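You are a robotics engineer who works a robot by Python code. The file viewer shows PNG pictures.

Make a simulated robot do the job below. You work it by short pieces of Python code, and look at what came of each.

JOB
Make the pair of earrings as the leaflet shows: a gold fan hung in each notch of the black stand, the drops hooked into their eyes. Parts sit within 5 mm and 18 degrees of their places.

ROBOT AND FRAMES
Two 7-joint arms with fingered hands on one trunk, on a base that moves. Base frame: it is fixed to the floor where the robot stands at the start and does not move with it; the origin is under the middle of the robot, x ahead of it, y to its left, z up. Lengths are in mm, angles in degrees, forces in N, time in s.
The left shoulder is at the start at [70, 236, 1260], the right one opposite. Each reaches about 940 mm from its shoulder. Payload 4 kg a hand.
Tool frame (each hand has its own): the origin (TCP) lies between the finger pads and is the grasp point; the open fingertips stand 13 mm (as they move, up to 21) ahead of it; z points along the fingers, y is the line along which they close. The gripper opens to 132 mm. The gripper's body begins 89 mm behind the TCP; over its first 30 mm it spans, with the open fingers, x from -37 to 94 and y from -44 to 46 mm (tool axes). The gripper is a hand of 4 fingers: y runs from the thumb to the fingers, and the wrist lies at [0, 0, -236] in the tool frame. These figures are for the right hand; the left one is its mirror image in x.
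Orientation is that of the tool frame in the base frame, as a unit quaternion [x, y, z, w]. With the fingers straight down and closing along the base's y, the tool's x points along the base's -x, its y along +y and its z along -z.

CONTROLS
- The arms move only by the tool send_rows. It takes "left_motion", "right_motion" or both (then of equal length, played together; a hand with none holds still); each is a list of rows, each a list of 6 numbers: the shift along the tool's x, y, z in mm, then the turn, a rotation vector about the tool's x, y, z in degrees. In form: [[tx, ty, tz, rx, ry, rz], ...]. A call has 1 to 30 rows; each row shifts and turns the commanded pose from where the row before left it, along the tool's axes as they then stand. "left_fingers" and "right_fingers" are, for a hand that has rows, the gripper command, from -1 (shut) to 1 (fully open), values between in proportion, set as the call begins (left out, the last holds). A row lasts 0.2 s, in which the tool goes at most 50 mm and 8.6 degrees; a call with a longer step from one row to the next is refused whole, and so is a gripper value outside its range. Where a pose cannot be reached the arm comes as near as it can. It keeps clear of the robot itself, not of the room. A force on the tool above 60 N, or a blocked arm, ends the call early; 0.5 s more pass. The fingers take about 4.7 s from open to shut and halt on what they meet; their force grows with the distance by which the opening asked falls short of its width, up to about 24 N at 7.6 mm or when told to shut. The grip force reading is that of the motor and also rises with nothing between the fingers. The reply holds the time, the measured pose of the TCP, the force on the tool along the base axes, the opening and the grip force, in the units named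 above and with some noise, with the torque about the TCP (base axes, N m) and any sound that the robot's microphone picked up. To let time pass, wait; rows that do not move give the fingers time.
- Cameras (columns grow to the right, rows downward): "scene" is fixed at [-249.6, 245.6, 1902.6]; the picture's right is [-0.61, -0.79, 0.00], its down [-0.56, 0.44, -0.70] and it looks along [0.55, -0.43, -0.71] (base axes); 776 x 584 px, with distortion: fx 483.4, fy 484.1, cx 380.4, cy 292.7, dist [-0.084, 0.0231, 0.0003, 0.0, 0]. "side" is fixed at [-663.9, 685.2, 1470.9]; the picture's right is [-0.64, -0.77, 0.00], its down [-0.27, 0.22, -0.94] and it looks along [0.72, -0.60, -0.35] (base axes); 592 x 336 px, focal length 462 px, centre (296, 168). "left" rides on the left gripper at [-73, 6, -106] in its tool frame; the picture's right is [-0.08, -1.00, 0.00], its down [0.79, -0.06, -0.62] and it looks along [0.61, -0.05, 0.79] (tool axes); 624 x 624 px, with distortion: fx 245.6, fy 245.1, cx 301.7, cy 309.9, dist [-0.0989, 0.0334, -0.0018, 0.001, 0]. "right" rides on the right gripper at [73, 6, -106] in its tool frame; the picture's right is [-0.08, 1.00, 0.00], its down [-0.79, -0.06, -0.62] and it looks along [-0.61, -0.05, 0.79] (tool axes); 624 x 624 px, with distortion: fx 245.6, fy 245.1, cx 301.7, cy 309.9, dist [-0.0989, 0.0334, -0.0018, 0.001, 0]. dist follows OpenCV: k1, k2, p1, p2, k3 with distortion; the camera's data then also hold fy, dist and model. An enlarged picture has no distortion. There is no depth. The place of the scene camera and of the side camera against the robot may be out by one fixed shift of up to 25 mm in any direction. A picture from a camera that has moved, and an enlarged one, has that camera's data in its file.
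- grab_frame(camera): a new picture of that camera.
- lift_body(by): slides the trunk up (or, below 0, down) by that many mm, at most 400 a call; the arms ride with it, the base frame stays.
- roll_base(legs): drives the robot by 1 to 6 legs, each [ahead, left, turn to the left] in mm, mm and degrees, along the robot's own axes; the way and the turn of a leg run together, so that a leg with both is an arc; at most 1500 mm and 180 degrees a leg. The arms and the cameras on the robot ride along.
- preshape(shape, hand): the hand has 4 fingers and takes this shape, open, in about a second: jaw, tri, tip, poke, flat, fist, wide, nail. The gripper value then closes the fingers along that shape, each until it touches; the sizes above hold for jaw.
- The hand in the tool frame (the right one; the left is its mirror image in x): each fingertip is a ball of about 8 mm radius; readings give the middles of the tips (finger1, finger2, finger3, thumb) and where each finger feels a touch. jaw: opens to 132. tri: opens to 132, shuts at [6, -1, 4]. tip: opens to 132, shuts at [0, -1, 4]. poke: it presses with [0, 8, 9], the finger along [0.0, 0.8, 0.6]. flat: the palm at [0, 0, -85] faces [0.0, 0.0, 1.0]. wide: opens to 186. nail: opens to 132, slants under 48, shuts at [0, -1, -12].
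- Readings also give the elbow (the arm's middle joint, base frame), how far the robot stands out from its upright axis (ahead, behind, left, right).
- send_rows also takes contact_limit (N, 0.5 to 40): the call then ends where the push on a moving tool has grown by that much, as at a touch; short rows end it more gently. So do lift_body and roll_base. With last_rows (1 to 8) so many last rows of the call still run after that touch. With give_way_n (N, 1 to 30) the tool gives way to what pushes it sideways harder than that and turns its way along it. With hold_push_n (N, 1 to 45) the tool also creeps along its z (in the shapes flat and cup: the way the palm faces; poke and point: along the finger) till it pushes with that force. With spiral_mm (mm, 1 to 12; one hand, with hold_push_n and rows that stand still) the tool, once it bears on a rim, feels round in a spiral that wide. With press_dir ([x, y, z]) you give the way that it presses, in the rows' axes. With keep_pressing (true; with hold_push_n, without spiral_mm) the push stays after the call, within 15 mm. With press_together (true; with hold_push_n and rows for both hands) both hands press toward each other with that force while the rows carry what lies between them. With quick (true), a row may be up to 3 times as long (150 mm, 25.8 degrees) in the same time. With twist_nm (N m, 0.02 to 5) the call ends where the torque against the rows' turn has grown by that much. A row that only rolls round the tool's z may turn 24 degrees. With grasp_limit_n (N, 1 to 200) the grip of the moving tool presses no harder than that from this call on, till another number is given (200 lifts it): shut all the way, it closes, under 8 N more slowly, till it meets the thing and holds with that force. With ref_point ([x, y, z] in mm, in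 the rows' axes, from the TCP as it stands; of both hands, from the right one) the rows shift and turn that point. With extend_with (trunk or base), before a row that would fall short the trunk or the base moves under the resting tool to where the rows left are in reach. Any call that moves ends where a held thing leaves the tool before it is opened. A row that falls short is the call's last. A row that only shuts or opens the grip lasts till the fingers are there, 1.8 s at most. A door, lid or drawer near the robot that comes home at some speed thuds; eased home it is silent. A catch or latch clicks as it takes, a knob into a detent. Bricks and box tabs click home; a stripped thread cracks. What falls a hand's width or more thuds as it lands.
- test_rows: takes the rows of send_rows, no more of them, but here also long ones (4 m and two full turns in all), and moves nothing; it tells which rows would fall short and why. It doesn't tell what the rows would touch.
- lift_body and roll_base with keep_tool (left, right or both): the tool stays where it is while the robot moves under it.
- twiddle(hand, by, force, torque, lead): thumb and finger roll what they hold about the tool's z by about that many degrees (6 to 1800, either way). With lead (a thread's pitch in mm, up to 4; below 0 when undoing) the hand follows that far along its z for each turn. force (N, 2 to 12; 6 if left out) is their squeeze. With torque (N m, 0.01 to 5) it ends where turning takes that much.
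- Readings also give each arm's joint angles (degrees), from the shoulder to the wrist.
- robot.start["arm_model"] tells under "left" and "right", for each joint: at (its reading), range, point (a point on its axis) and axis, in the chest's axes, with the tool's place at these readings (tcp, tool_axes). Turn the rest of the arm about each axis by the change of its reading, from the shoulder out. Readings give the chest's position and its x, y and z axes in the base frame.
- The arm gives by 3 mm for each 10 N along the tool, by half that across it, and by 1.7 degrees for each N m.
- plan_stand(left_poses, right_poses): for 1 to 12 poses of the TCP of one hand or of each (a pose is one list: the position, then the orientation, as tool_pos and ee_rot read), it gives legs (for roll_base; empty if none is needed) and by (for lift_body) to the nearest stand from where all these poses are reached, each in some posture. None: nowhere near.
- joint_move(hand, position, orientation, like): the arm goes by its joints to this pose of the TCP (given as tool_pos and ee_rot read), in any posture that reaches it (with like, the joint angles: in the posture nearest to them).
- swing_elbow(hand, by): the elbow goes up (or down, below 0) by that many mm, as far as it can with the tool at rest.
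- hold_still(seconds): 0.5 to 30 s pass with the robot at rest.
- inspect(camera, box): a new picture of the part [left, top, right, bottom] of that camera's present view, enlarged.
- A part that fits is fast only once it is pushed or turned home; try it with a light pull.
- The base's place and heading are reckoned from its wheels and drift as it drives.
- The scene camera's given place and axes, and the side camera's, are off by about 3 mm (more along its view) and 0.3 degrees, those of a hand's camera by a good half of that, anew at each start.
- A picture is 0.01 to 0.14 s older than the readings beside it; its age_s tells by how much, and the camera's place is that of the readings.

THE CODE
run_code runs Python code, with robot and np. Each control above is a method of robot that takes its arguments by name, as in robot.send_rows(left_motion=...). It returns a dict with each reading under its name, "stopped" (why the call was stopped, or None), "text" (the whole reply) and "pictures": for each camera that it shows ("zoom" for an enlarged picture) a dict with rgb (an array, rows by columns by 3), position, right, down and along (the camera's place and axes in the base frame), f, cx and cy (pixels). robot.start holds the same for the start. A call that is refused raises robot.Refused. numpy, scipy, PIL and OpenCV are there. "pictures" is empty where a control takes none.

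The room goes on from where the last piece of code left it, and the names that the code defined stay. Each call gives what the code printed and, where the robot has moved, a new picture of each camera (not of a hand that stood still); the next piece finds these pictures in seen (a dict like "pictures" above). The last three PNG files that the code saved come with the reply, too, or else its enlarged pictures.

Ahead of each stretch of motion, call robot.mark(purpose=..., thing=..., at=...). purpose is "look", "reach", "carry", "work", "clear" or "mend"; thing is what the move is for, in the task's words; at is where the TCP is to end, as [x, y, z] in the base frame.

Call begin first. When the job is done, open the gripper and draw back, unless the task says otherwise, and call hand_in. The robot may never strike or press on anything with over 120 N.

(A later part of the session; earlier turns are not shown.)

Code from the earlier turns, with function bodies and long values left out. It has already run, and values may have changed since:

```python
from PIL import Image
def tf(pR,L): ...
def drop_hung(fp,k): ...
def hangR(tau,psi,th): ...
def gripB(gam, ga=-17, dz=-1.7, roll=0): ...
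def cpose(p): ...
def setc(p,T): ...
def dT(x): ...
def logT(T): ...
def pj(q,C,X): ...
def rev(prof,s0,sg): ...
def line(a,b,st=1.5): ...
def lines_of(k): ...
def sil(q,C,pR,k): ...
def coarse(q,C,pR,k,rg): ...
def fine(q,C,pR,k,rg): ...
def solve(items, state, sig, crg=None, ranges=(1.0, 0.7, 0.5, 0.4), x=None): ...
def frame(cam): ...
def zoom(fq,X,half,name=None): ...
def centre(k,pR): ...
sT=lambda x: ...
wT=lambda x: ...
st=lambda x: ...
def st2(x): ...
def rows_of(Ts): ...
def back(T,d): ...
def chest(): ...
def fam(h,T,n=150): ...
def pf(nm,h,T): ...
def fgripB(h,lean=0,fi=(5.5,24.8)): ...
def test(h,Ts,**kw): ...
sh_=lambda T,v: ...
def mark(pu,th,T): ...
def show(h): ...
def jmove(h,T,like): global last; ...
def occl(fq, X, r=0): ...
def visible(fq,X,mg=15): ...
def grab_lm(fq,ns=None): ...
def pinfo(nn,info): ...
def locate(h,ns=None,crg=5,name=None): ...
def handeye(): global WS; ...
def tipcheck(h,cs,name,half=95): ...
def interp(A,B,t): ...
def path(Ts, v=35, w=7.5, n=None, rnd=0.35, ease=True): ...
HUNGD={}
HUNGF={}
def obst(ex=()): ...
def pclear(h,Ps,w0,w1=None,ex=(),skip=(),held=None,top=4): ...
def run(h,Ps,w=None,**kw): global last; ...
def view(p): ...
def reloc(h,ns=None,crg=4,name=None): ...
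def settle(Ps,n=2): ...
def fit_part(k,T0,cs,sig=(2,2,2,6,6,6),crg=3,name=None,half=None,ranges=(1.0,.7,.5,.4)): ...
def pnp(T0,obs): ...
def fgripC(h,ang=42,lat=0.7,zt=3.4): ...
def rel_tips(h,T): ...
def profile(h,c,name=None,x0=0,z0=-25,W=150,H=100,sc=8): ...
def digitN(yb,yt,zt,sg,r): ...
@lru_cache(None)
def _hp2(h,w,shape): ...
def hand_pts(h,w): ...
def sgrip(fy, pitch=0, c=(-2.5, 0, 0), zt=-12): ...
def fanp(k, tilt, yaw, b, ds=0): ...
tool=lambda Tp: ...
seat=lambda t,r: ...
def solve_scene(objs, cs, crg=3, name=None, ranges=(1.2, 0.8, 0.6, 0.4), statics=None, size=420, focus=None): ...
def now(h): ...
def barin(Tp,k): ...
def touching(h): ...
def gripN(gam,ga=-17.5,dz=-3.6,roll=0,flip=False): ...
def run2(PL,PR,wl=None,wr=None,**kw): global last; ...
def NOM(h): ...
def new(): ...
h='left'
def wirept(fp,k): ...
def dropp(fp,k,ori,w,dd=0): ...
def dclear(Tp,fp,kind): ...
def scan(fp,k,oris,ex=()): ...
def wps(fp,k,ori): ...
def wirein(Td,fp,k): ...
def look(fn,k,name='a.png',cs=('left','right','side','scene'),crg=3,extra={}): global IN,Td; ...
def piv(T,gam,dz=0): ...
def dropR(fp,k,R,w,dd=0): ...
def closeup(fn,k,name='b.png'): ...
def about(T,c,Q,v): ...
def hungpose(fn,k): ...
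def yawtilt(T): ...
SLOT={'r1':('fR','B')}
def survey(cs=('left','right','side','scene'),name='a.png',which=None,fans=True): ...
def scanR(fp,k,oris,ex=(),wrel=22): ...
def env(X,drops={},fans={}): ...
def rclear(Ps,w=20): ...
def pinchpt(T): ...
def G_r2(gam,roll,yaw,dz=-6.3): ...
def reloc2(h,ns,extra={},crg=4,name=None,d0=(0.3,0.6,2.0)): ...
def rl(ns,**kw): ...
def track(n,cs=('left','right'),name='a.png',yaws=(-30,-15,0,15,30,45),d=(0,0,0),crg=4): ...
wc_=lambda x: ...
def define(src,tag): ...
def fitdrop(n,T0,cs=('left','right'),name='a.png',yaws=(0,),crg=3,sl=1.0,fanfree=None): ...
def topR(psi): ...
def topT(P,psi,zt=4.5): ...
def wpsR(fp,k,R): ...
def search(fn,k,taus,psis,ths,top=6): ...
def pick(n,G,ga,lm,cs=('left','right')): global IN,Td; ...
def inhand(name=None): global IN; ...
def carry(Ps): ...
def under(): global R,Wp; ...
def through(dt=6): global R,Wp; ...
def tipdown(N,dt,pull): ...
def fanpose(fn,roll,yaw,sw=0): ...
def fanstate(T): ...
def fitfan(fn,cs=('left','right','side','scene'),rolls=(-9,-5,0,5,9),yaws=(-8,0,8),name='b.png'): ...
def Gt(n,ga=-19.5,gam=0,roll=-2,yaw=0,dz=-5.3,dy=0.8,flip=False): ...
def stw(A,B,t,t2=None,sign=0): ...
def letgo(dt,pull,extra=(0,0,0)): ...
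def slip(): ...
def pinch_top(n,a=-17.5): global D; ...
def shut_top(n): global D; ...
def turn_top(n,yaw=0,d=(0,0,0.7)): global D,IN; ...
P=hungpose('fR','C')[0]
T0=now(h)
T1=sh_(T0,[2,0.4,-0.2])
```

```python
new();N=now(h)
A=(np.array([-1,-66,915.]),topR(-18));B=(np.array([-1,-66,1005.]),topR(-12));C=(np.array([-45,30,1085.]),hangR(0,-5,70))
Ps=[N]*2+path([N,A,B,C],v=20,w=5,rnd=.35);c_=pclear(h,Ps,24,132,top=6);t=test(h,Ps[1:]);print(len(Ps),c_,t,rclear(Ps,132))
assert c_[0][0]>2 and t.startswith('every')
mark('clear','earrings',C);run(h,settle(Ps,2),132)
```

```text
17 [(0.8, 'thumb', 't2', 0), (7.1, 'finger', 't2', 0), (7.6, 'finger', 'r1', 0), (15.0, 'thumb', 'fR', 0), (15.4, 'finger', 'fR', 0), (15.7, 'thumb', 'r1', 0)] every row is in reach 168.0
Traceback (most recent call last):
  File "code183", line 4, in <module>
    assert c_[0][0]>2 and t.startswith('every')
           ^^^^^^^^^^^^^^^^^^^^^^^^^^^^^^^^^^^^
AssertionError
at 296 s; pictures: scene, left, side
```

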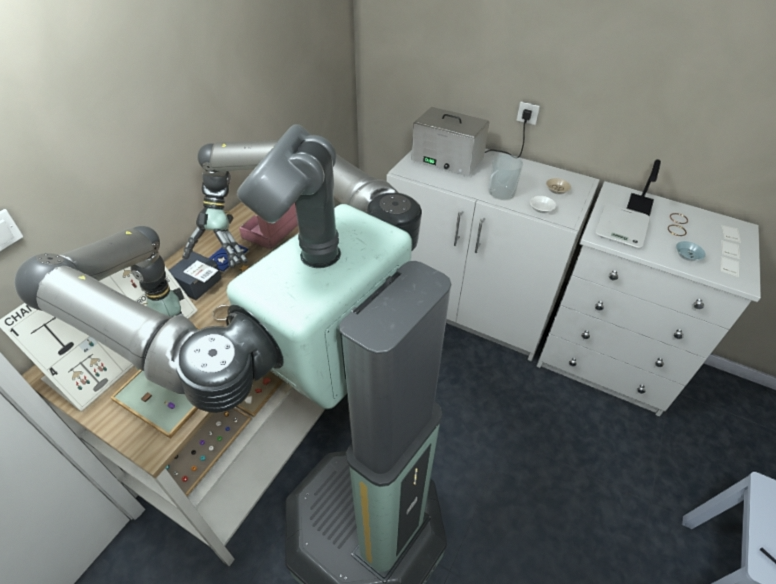

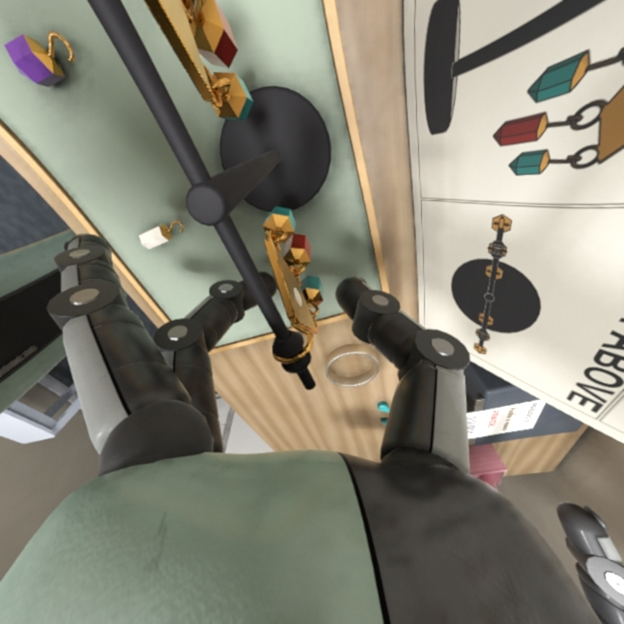

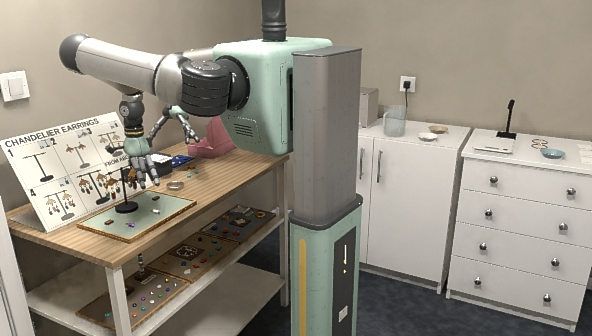

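```python
last=robot.hold_still(seconds=2)
survey(cs=('right','side'),which=['t1','r2','t4','t3','r1','t2'])
for n in HUNGF: print(n,HUNGF[n][0],fanstate(HUNGF[n]))
for n,(f_,k_) in SLOT.items(): print(n,f_,k_,'off place',np.linalg.norm(tf(HUNGD[n],[-18,0,0])-tf(drop_hung(fanpose(f_,0,0),k_),[-18,0,0])).round(1))
fs=frame('side');q=zoom(fs,[0,0,900],85,'b.png')
q=zoom(fs,[150,30,920],170,'c.png')
```

```text
purple/ri:0.90,0.05 white/ri:0.97,0.05 stand/ri:0.41,0.08 stand/ri:0.43,0.08 stand/ri:0.14,0.11 stand/si:0.68,0.05 stand/si:0.58,0.05 stand/si:0.19,0.05 fL/ri:0.67,0.06 fR/ri:0.90,0.06 fL/si:0.86,0.05 fR/si:0.57,0.07
  right [ 0.   -0.09  0.01 -0.    0.01 -0.06] total [-0.27  1.53  1.64]
  fL [-0.02  0.02  0.   -0.08 -0.04  0.02]
  fR [ 0.    0.1   0.12 -0.19  0.01  0.22]
fL ('bar at u,n', array([28.76,  0.06]), 'ds', np.float64(-0.25), 'yaw', np.float64(-0.8)) [-0.03 -0.09 -0.43 -0.76 -0.15 -0.12]
fR ('bar at u,n', array([28.72, -0.09]), 'ds', np.float64(0.27), 'yaw', np.float64(2.8)) [ 0.08  0.11 -0.29  2.82  0.34  0.51]
t1 [  0.52  64.53 908.58] ('tilt', np.float64(1.0), 'yaw', np.float64(-2.1)) t1/ri:0.56,0.08 t1/si:0.95,0.05
r2 [  0.34  44.62 901.53] ('tilt', np.float64(1.1), 'yaw', np.float64(-1.1)) r2/ri:0.37,0.11 r2/si:0.97,0.03
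t4 [  0.05  24.78 908.42] ('tilt', np.float64(0.5), 'yaw', np.float64(6.2)) t4/ri:0.48,0.08 t4/si:0.95,0.05
t3 [ -0.95 -24.71 908.53] ('tilt', np.float64(1.7), 'yaw', np.float64(-0.8)) t3/ri:0.78,0.05 t3/si:0.88,0.06
r1 [  0.17 -44.59 901.53] ('tilt', np.float64(1.9), 'yaw', np.float64(5.7)) r1/ri:0.78,0.05 r1/si:0.93,0.04
t2 [  0.38 -64.85 908.57] ('tilt', np.float64(3.3), 'yaw', np.float64(-0.4)) t2/ri:0.94,0.05
fL [  0.43  44.61 924.72] ('yaw', np.float64(-0.8), 'lean', np.float64(0.1), 'swing', np.float64(-0.2))
fR [  0.29 -44.59 924.83] ('yaw', np.float64(2.8), 'lean', np.float64(-0.5), 'swing', np.float64(0.4))
r1 fR B off place 0.5
r2 fL B off place 0.7
t3 fR A off place 1.0
t2 fR C off place 1.1
t4 fL C off place 0.5
t1 fL A off place 0.9
at 298 s; pictures: scene, left, side, a.png, b.png, c.png
```

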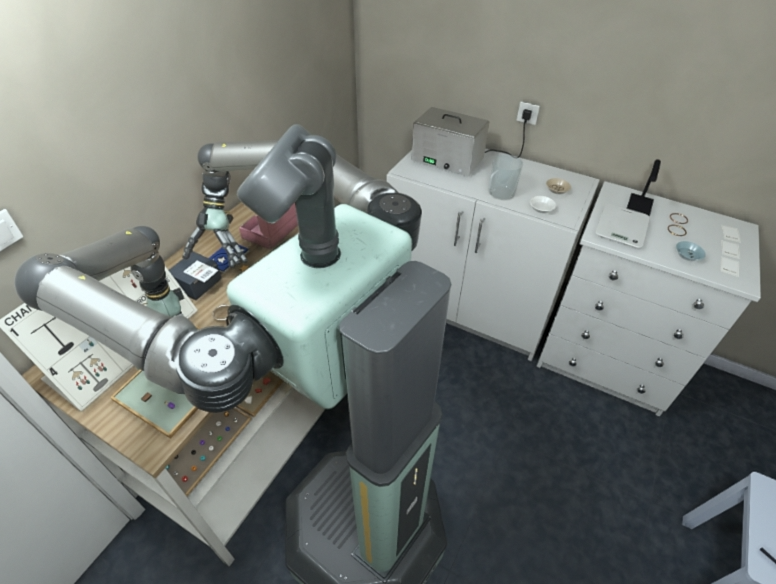

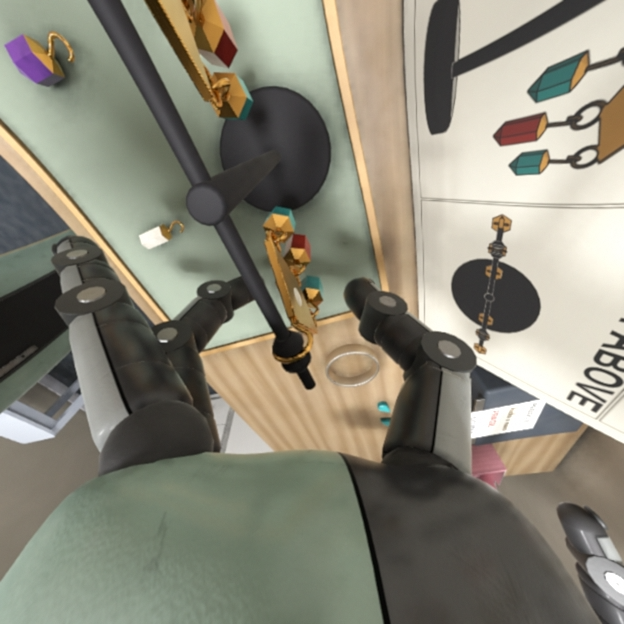

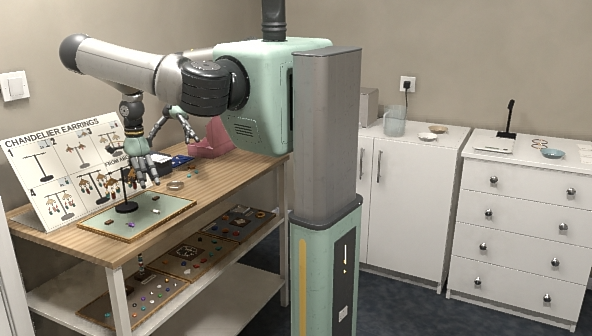

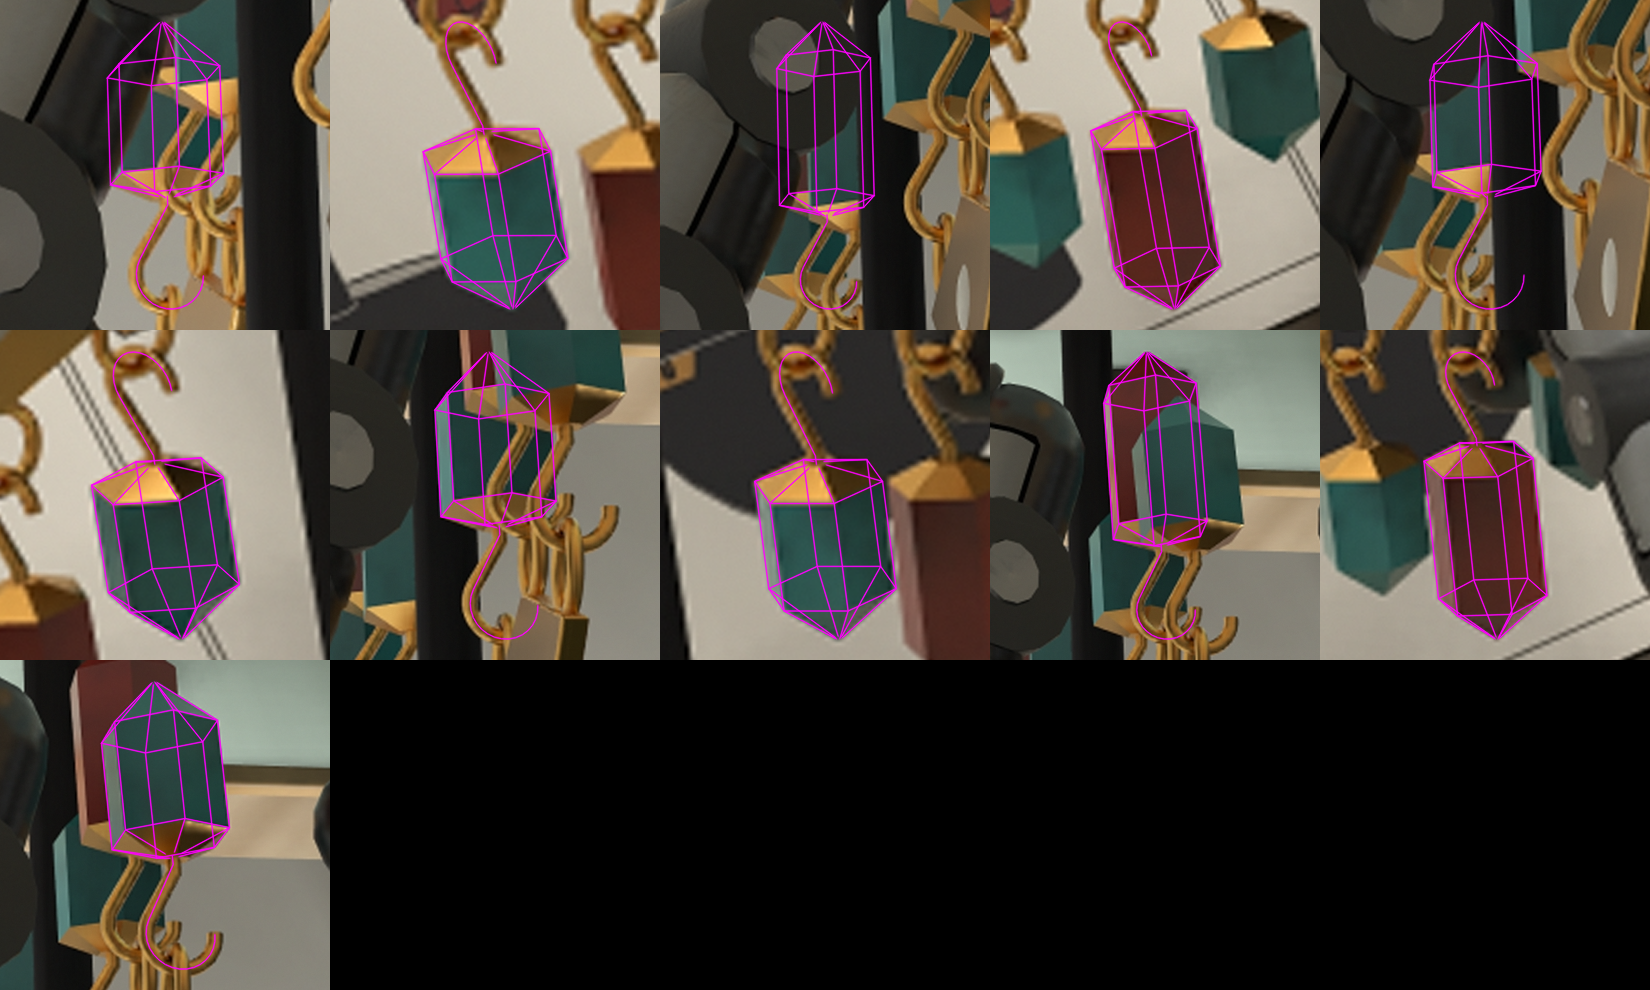

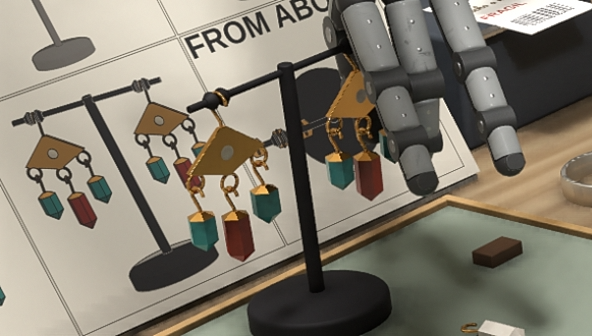

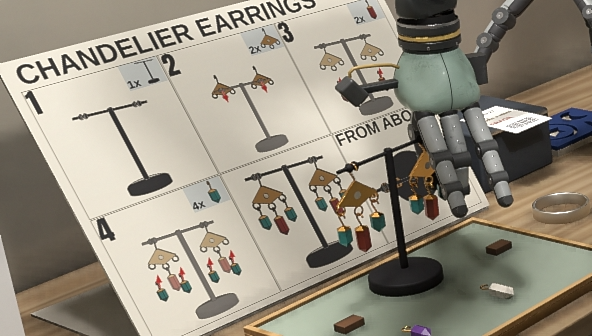

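```python
new();N=now(h);w0=last['left_grip_width']
Ps=path([N,A,B,C],v=20,w=5,rnd=.35);c_=pclear(h,Ps,w0,top=4);t=test(h,Ps[1:]);print(w0,len(Ps),c_,pclear(h,Ps,132,top=3),t,rclear(Ps,132))
assert c_[0][0]>5 and t.startswith('every')
mark('clear','earrings',C);run(h,settle(Ps,2),132)
```

```text
41.9 15 [(10.0, 'thumb', 't2', 0), (13.9, 'finger', 'r1', 0), (15.5, 'finger', 't2', 1), (16.5, 'thumb', 'fR', 2)] [(18.4, 'spare', 'fR', 0), (19.7, 'spare', 'bar', 0), (23.4, 'finger', 'fR', 0)] every row is in reach 169.0
left t 300.8 stop None pos [ -42.51   30.22 1085.79] w 131.5 gf 0.1 F [-0.09  0.8   0.4 ] q [ 120.   55. -107.  114.  -71.   27.  -24.] tips [0.4, 74.7, 5.4] [0.4, -76.0, 3.1]
['left_mean force: [0.05, 0.27, 0.27]', 'right_mean force: [-0.29, 0.17, 0.22]', "left joints allow a turn about the tool's z of: [150.0, -190.0]"]
  err [-0.14 -2.46 -0.89 -0.09  0.14  0.11]
at 301 s; pictures: scene, left, side
```

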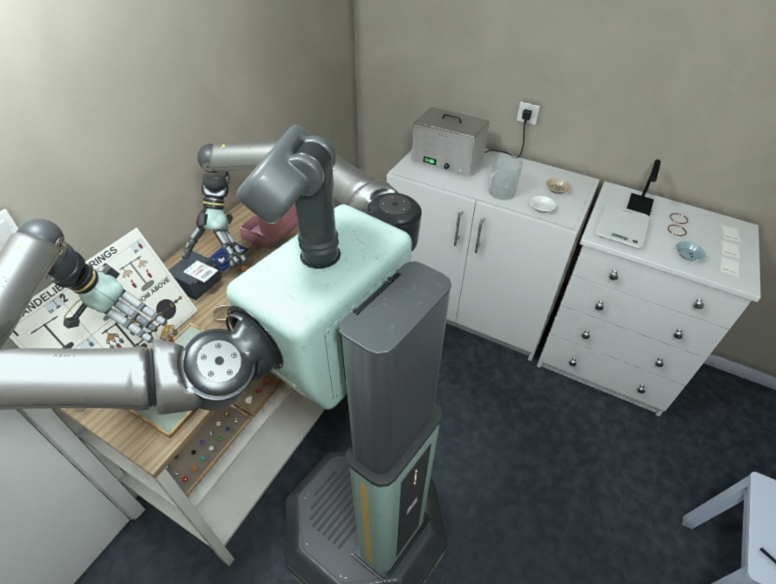

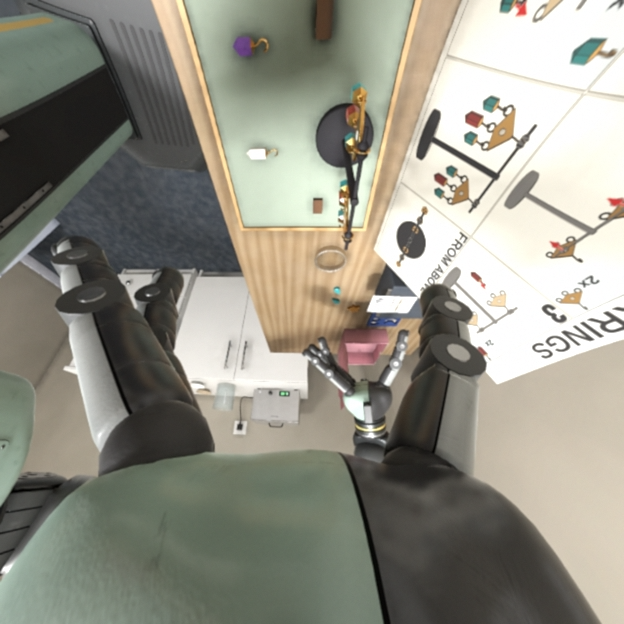

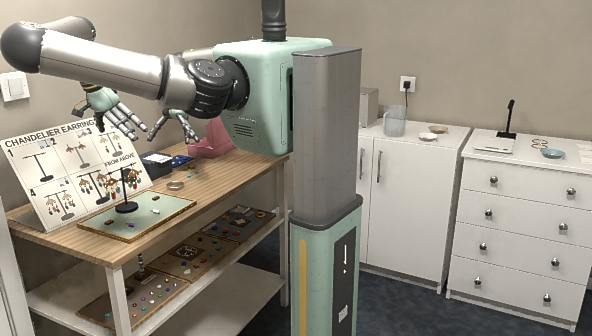

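```python
survey(cs=('right','side'),which=['t1','r2','t4','t3','r1','t2'])
for n in HUNGF: print(n,HUNGF[n][0],fanstate(HUNGF[n]))
for n,(f_,k_) in SLOT.items(): print(n,f_,k_,'off place',np.linalg.norm(tf(HUNGD[n],[-18,0,0])-tf(drop_hung(fanpose(f_,0,0),k_),[-18,0,0])).round(1))
fs=frame('side');q=zoom(fs,[0,0,905],70);Image.fromarray(q['rgb']).resize((1184,672),Image.LANCZOS).save('b.png')
```

```text
purple/ri:0.90,0.05 white/ri:0.95,0.06 stand/ri:0.59,0.08 stand/ri:0.63,0.08 stand/ri:0.18,0.08 stand/si:0.82,0.06 stand/si:0.73,0.05 stand/si:0.21,0.05 fL/ri:0.79,0.06 fR/ri:0.87,0.06 fL/si:0.86,0.05 fR/si:0.86,0.06
  right [-0.2   0.26  0.09 -0.02 -0.01 -0.01] total [-0.38  0.39  1.55]
  fL [ 0.01 -0.01 -0.01  0.03 -0.01 -0.04]
  fR [-0.06 -0.18 -0.03  0.09  0.11 -0.42]
fL ('bar at u,n', array([28.75,  0.07]), 'ds', np.float64(-0.28), 'yaw', np.float64(-0.7)) [-0.02 -0.1  -0.44 -0.73 -0.16 -0.16]
fR ('bar at u,n', array([28.78,  0.02]), 'ds', np.float64(-0.12), 'yaw', np.float64(2.9)) [ 0.03 -0.07 -0.33  2.91  0.46  0.09]
t1 [  0.53  64.5  908.57] ('tilt', np.float64(1.1), 'yaw', np.float64(-2.7)) t1/ri:0.70,0.05 t1/si:0.91,0.05
r2 [  0.38  44.58 901.56] ('tilt', np.float64(0.9), 'yaw', np.float64(-1.0)) r2/ri:0.70,0.04 r2/si:0.97,0.03
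t4 [  0.    24.77 908.39] ('tilt', np.float64(0.7), 'yaw', np.float64(6.5)) t4/ri:0.62,0.03 t4/si:0.94,0.03
t3 [ -0.98 -24.67 908.53] ('tilt', np.float64(2.0), 'yaw', np.float64(-0.5)) t3/ri:0.76,0.05 t3/si:0.92,0.05
r1 [  0.1  -44.5  901.54] ('tilt', np.float64(1.9), 'yaw', np.float64(4.6)) r1/ri:0.79,0.05 r1/si:0.94,0.03
t2 [  0.37 -64.66 908.65] ('tilt', np.float64(3.2), 'yaw', np.float64(0.2)) t2/ri:0.90,0.04 t2/si:0.91,0.04
fL [  0.44  44.6  924.73] ('yaw', np.float64(-0.7), 'lean', np.float64(0.2), 'swing', np.float64(-0.2))
fR [  0.33 -44.77 924.78] ('yaw', np.float64(2.9), 'lean', np.float64(-0.1), 'swing', np.float64(0.5))
r1 fR B off place 0.5
r2 fL B off place 0.7
t3 fR A off place 1.1
t2 fR C off place 1.2
t4 fL C off place 0.5
t1 fL A off place 0.9
at 301 s; pictures: a.png, b.png
```

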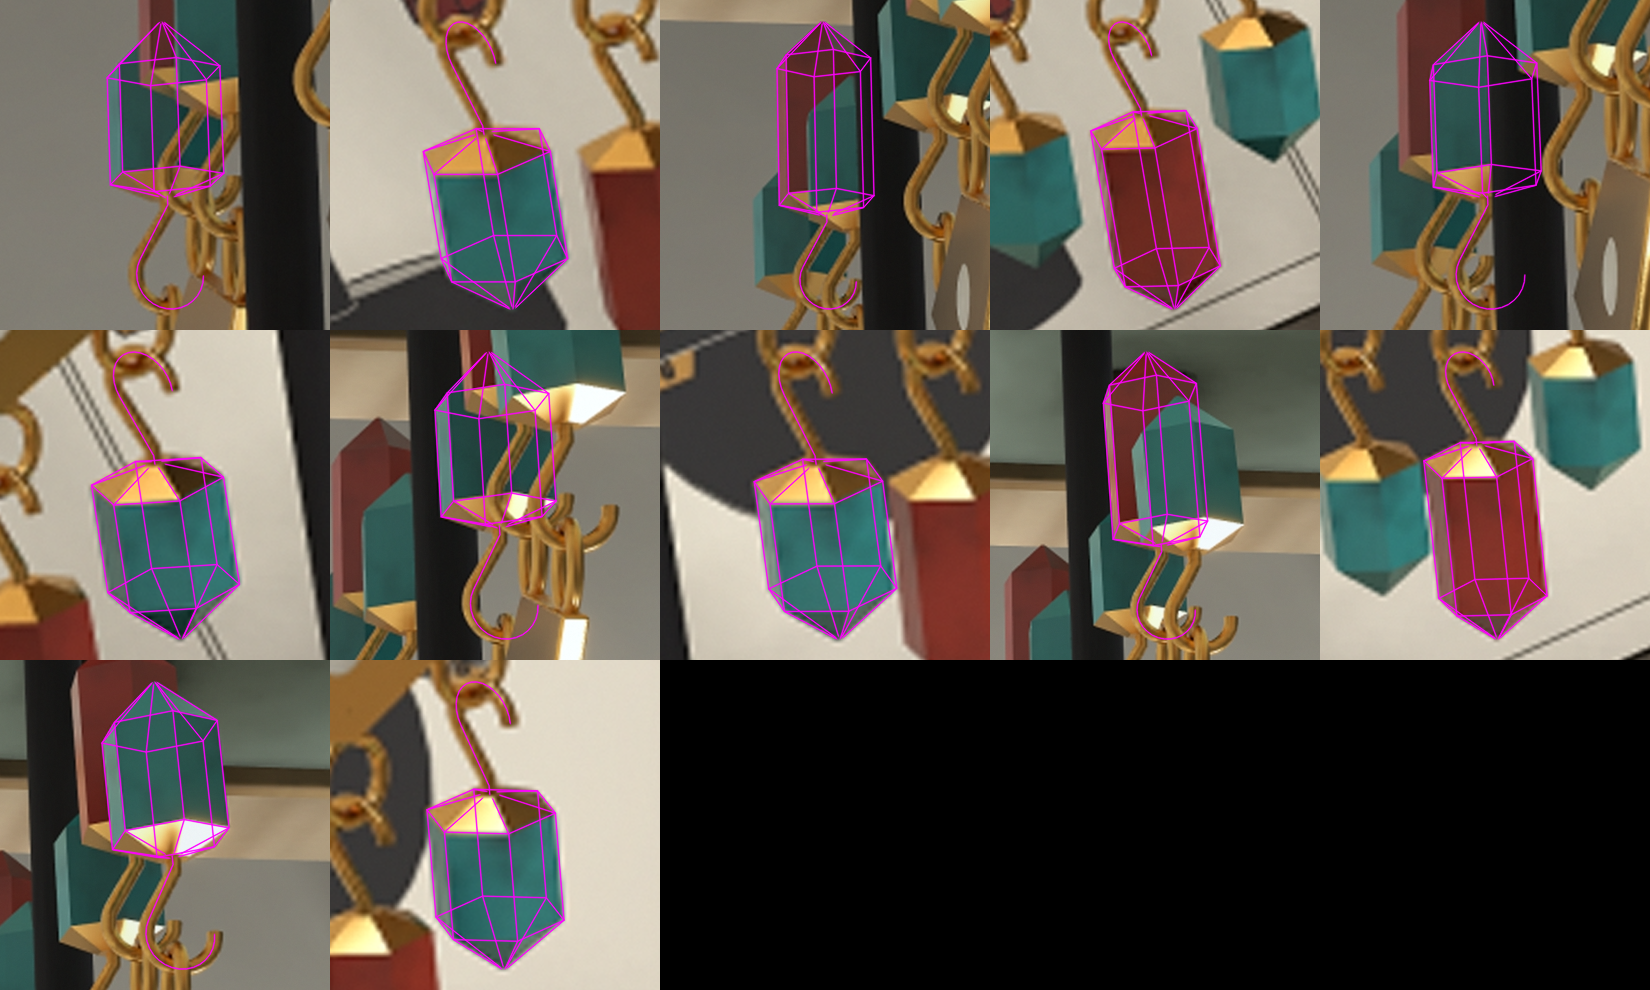

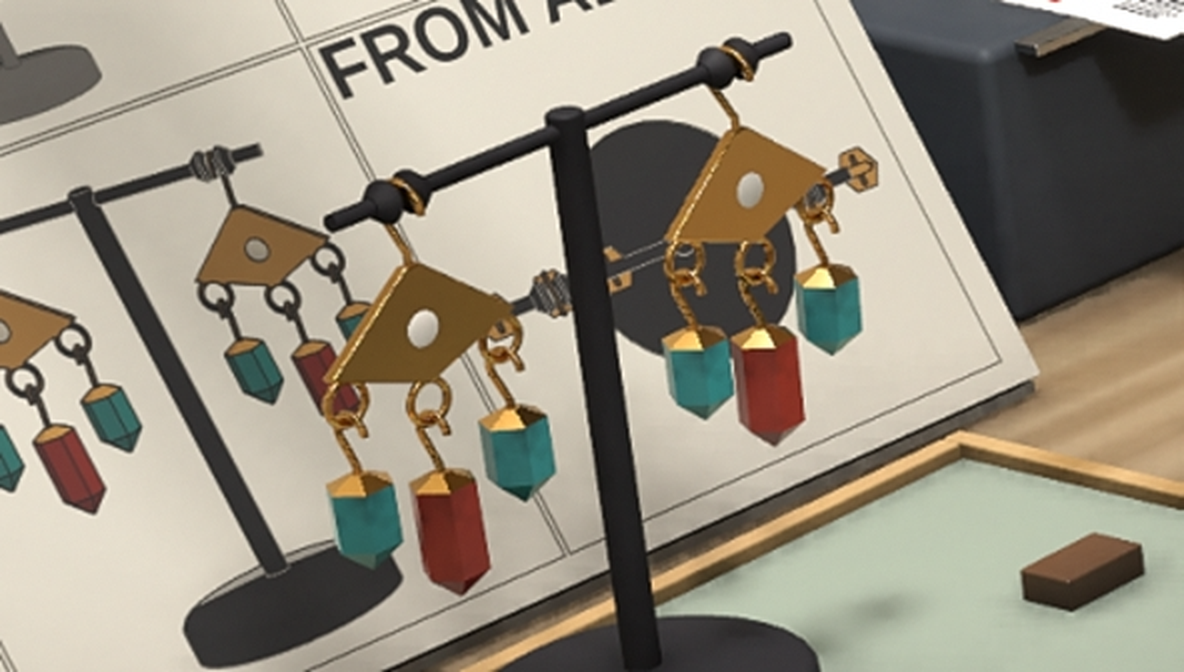

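Request:
hand_in()

```text
Handed in.
```

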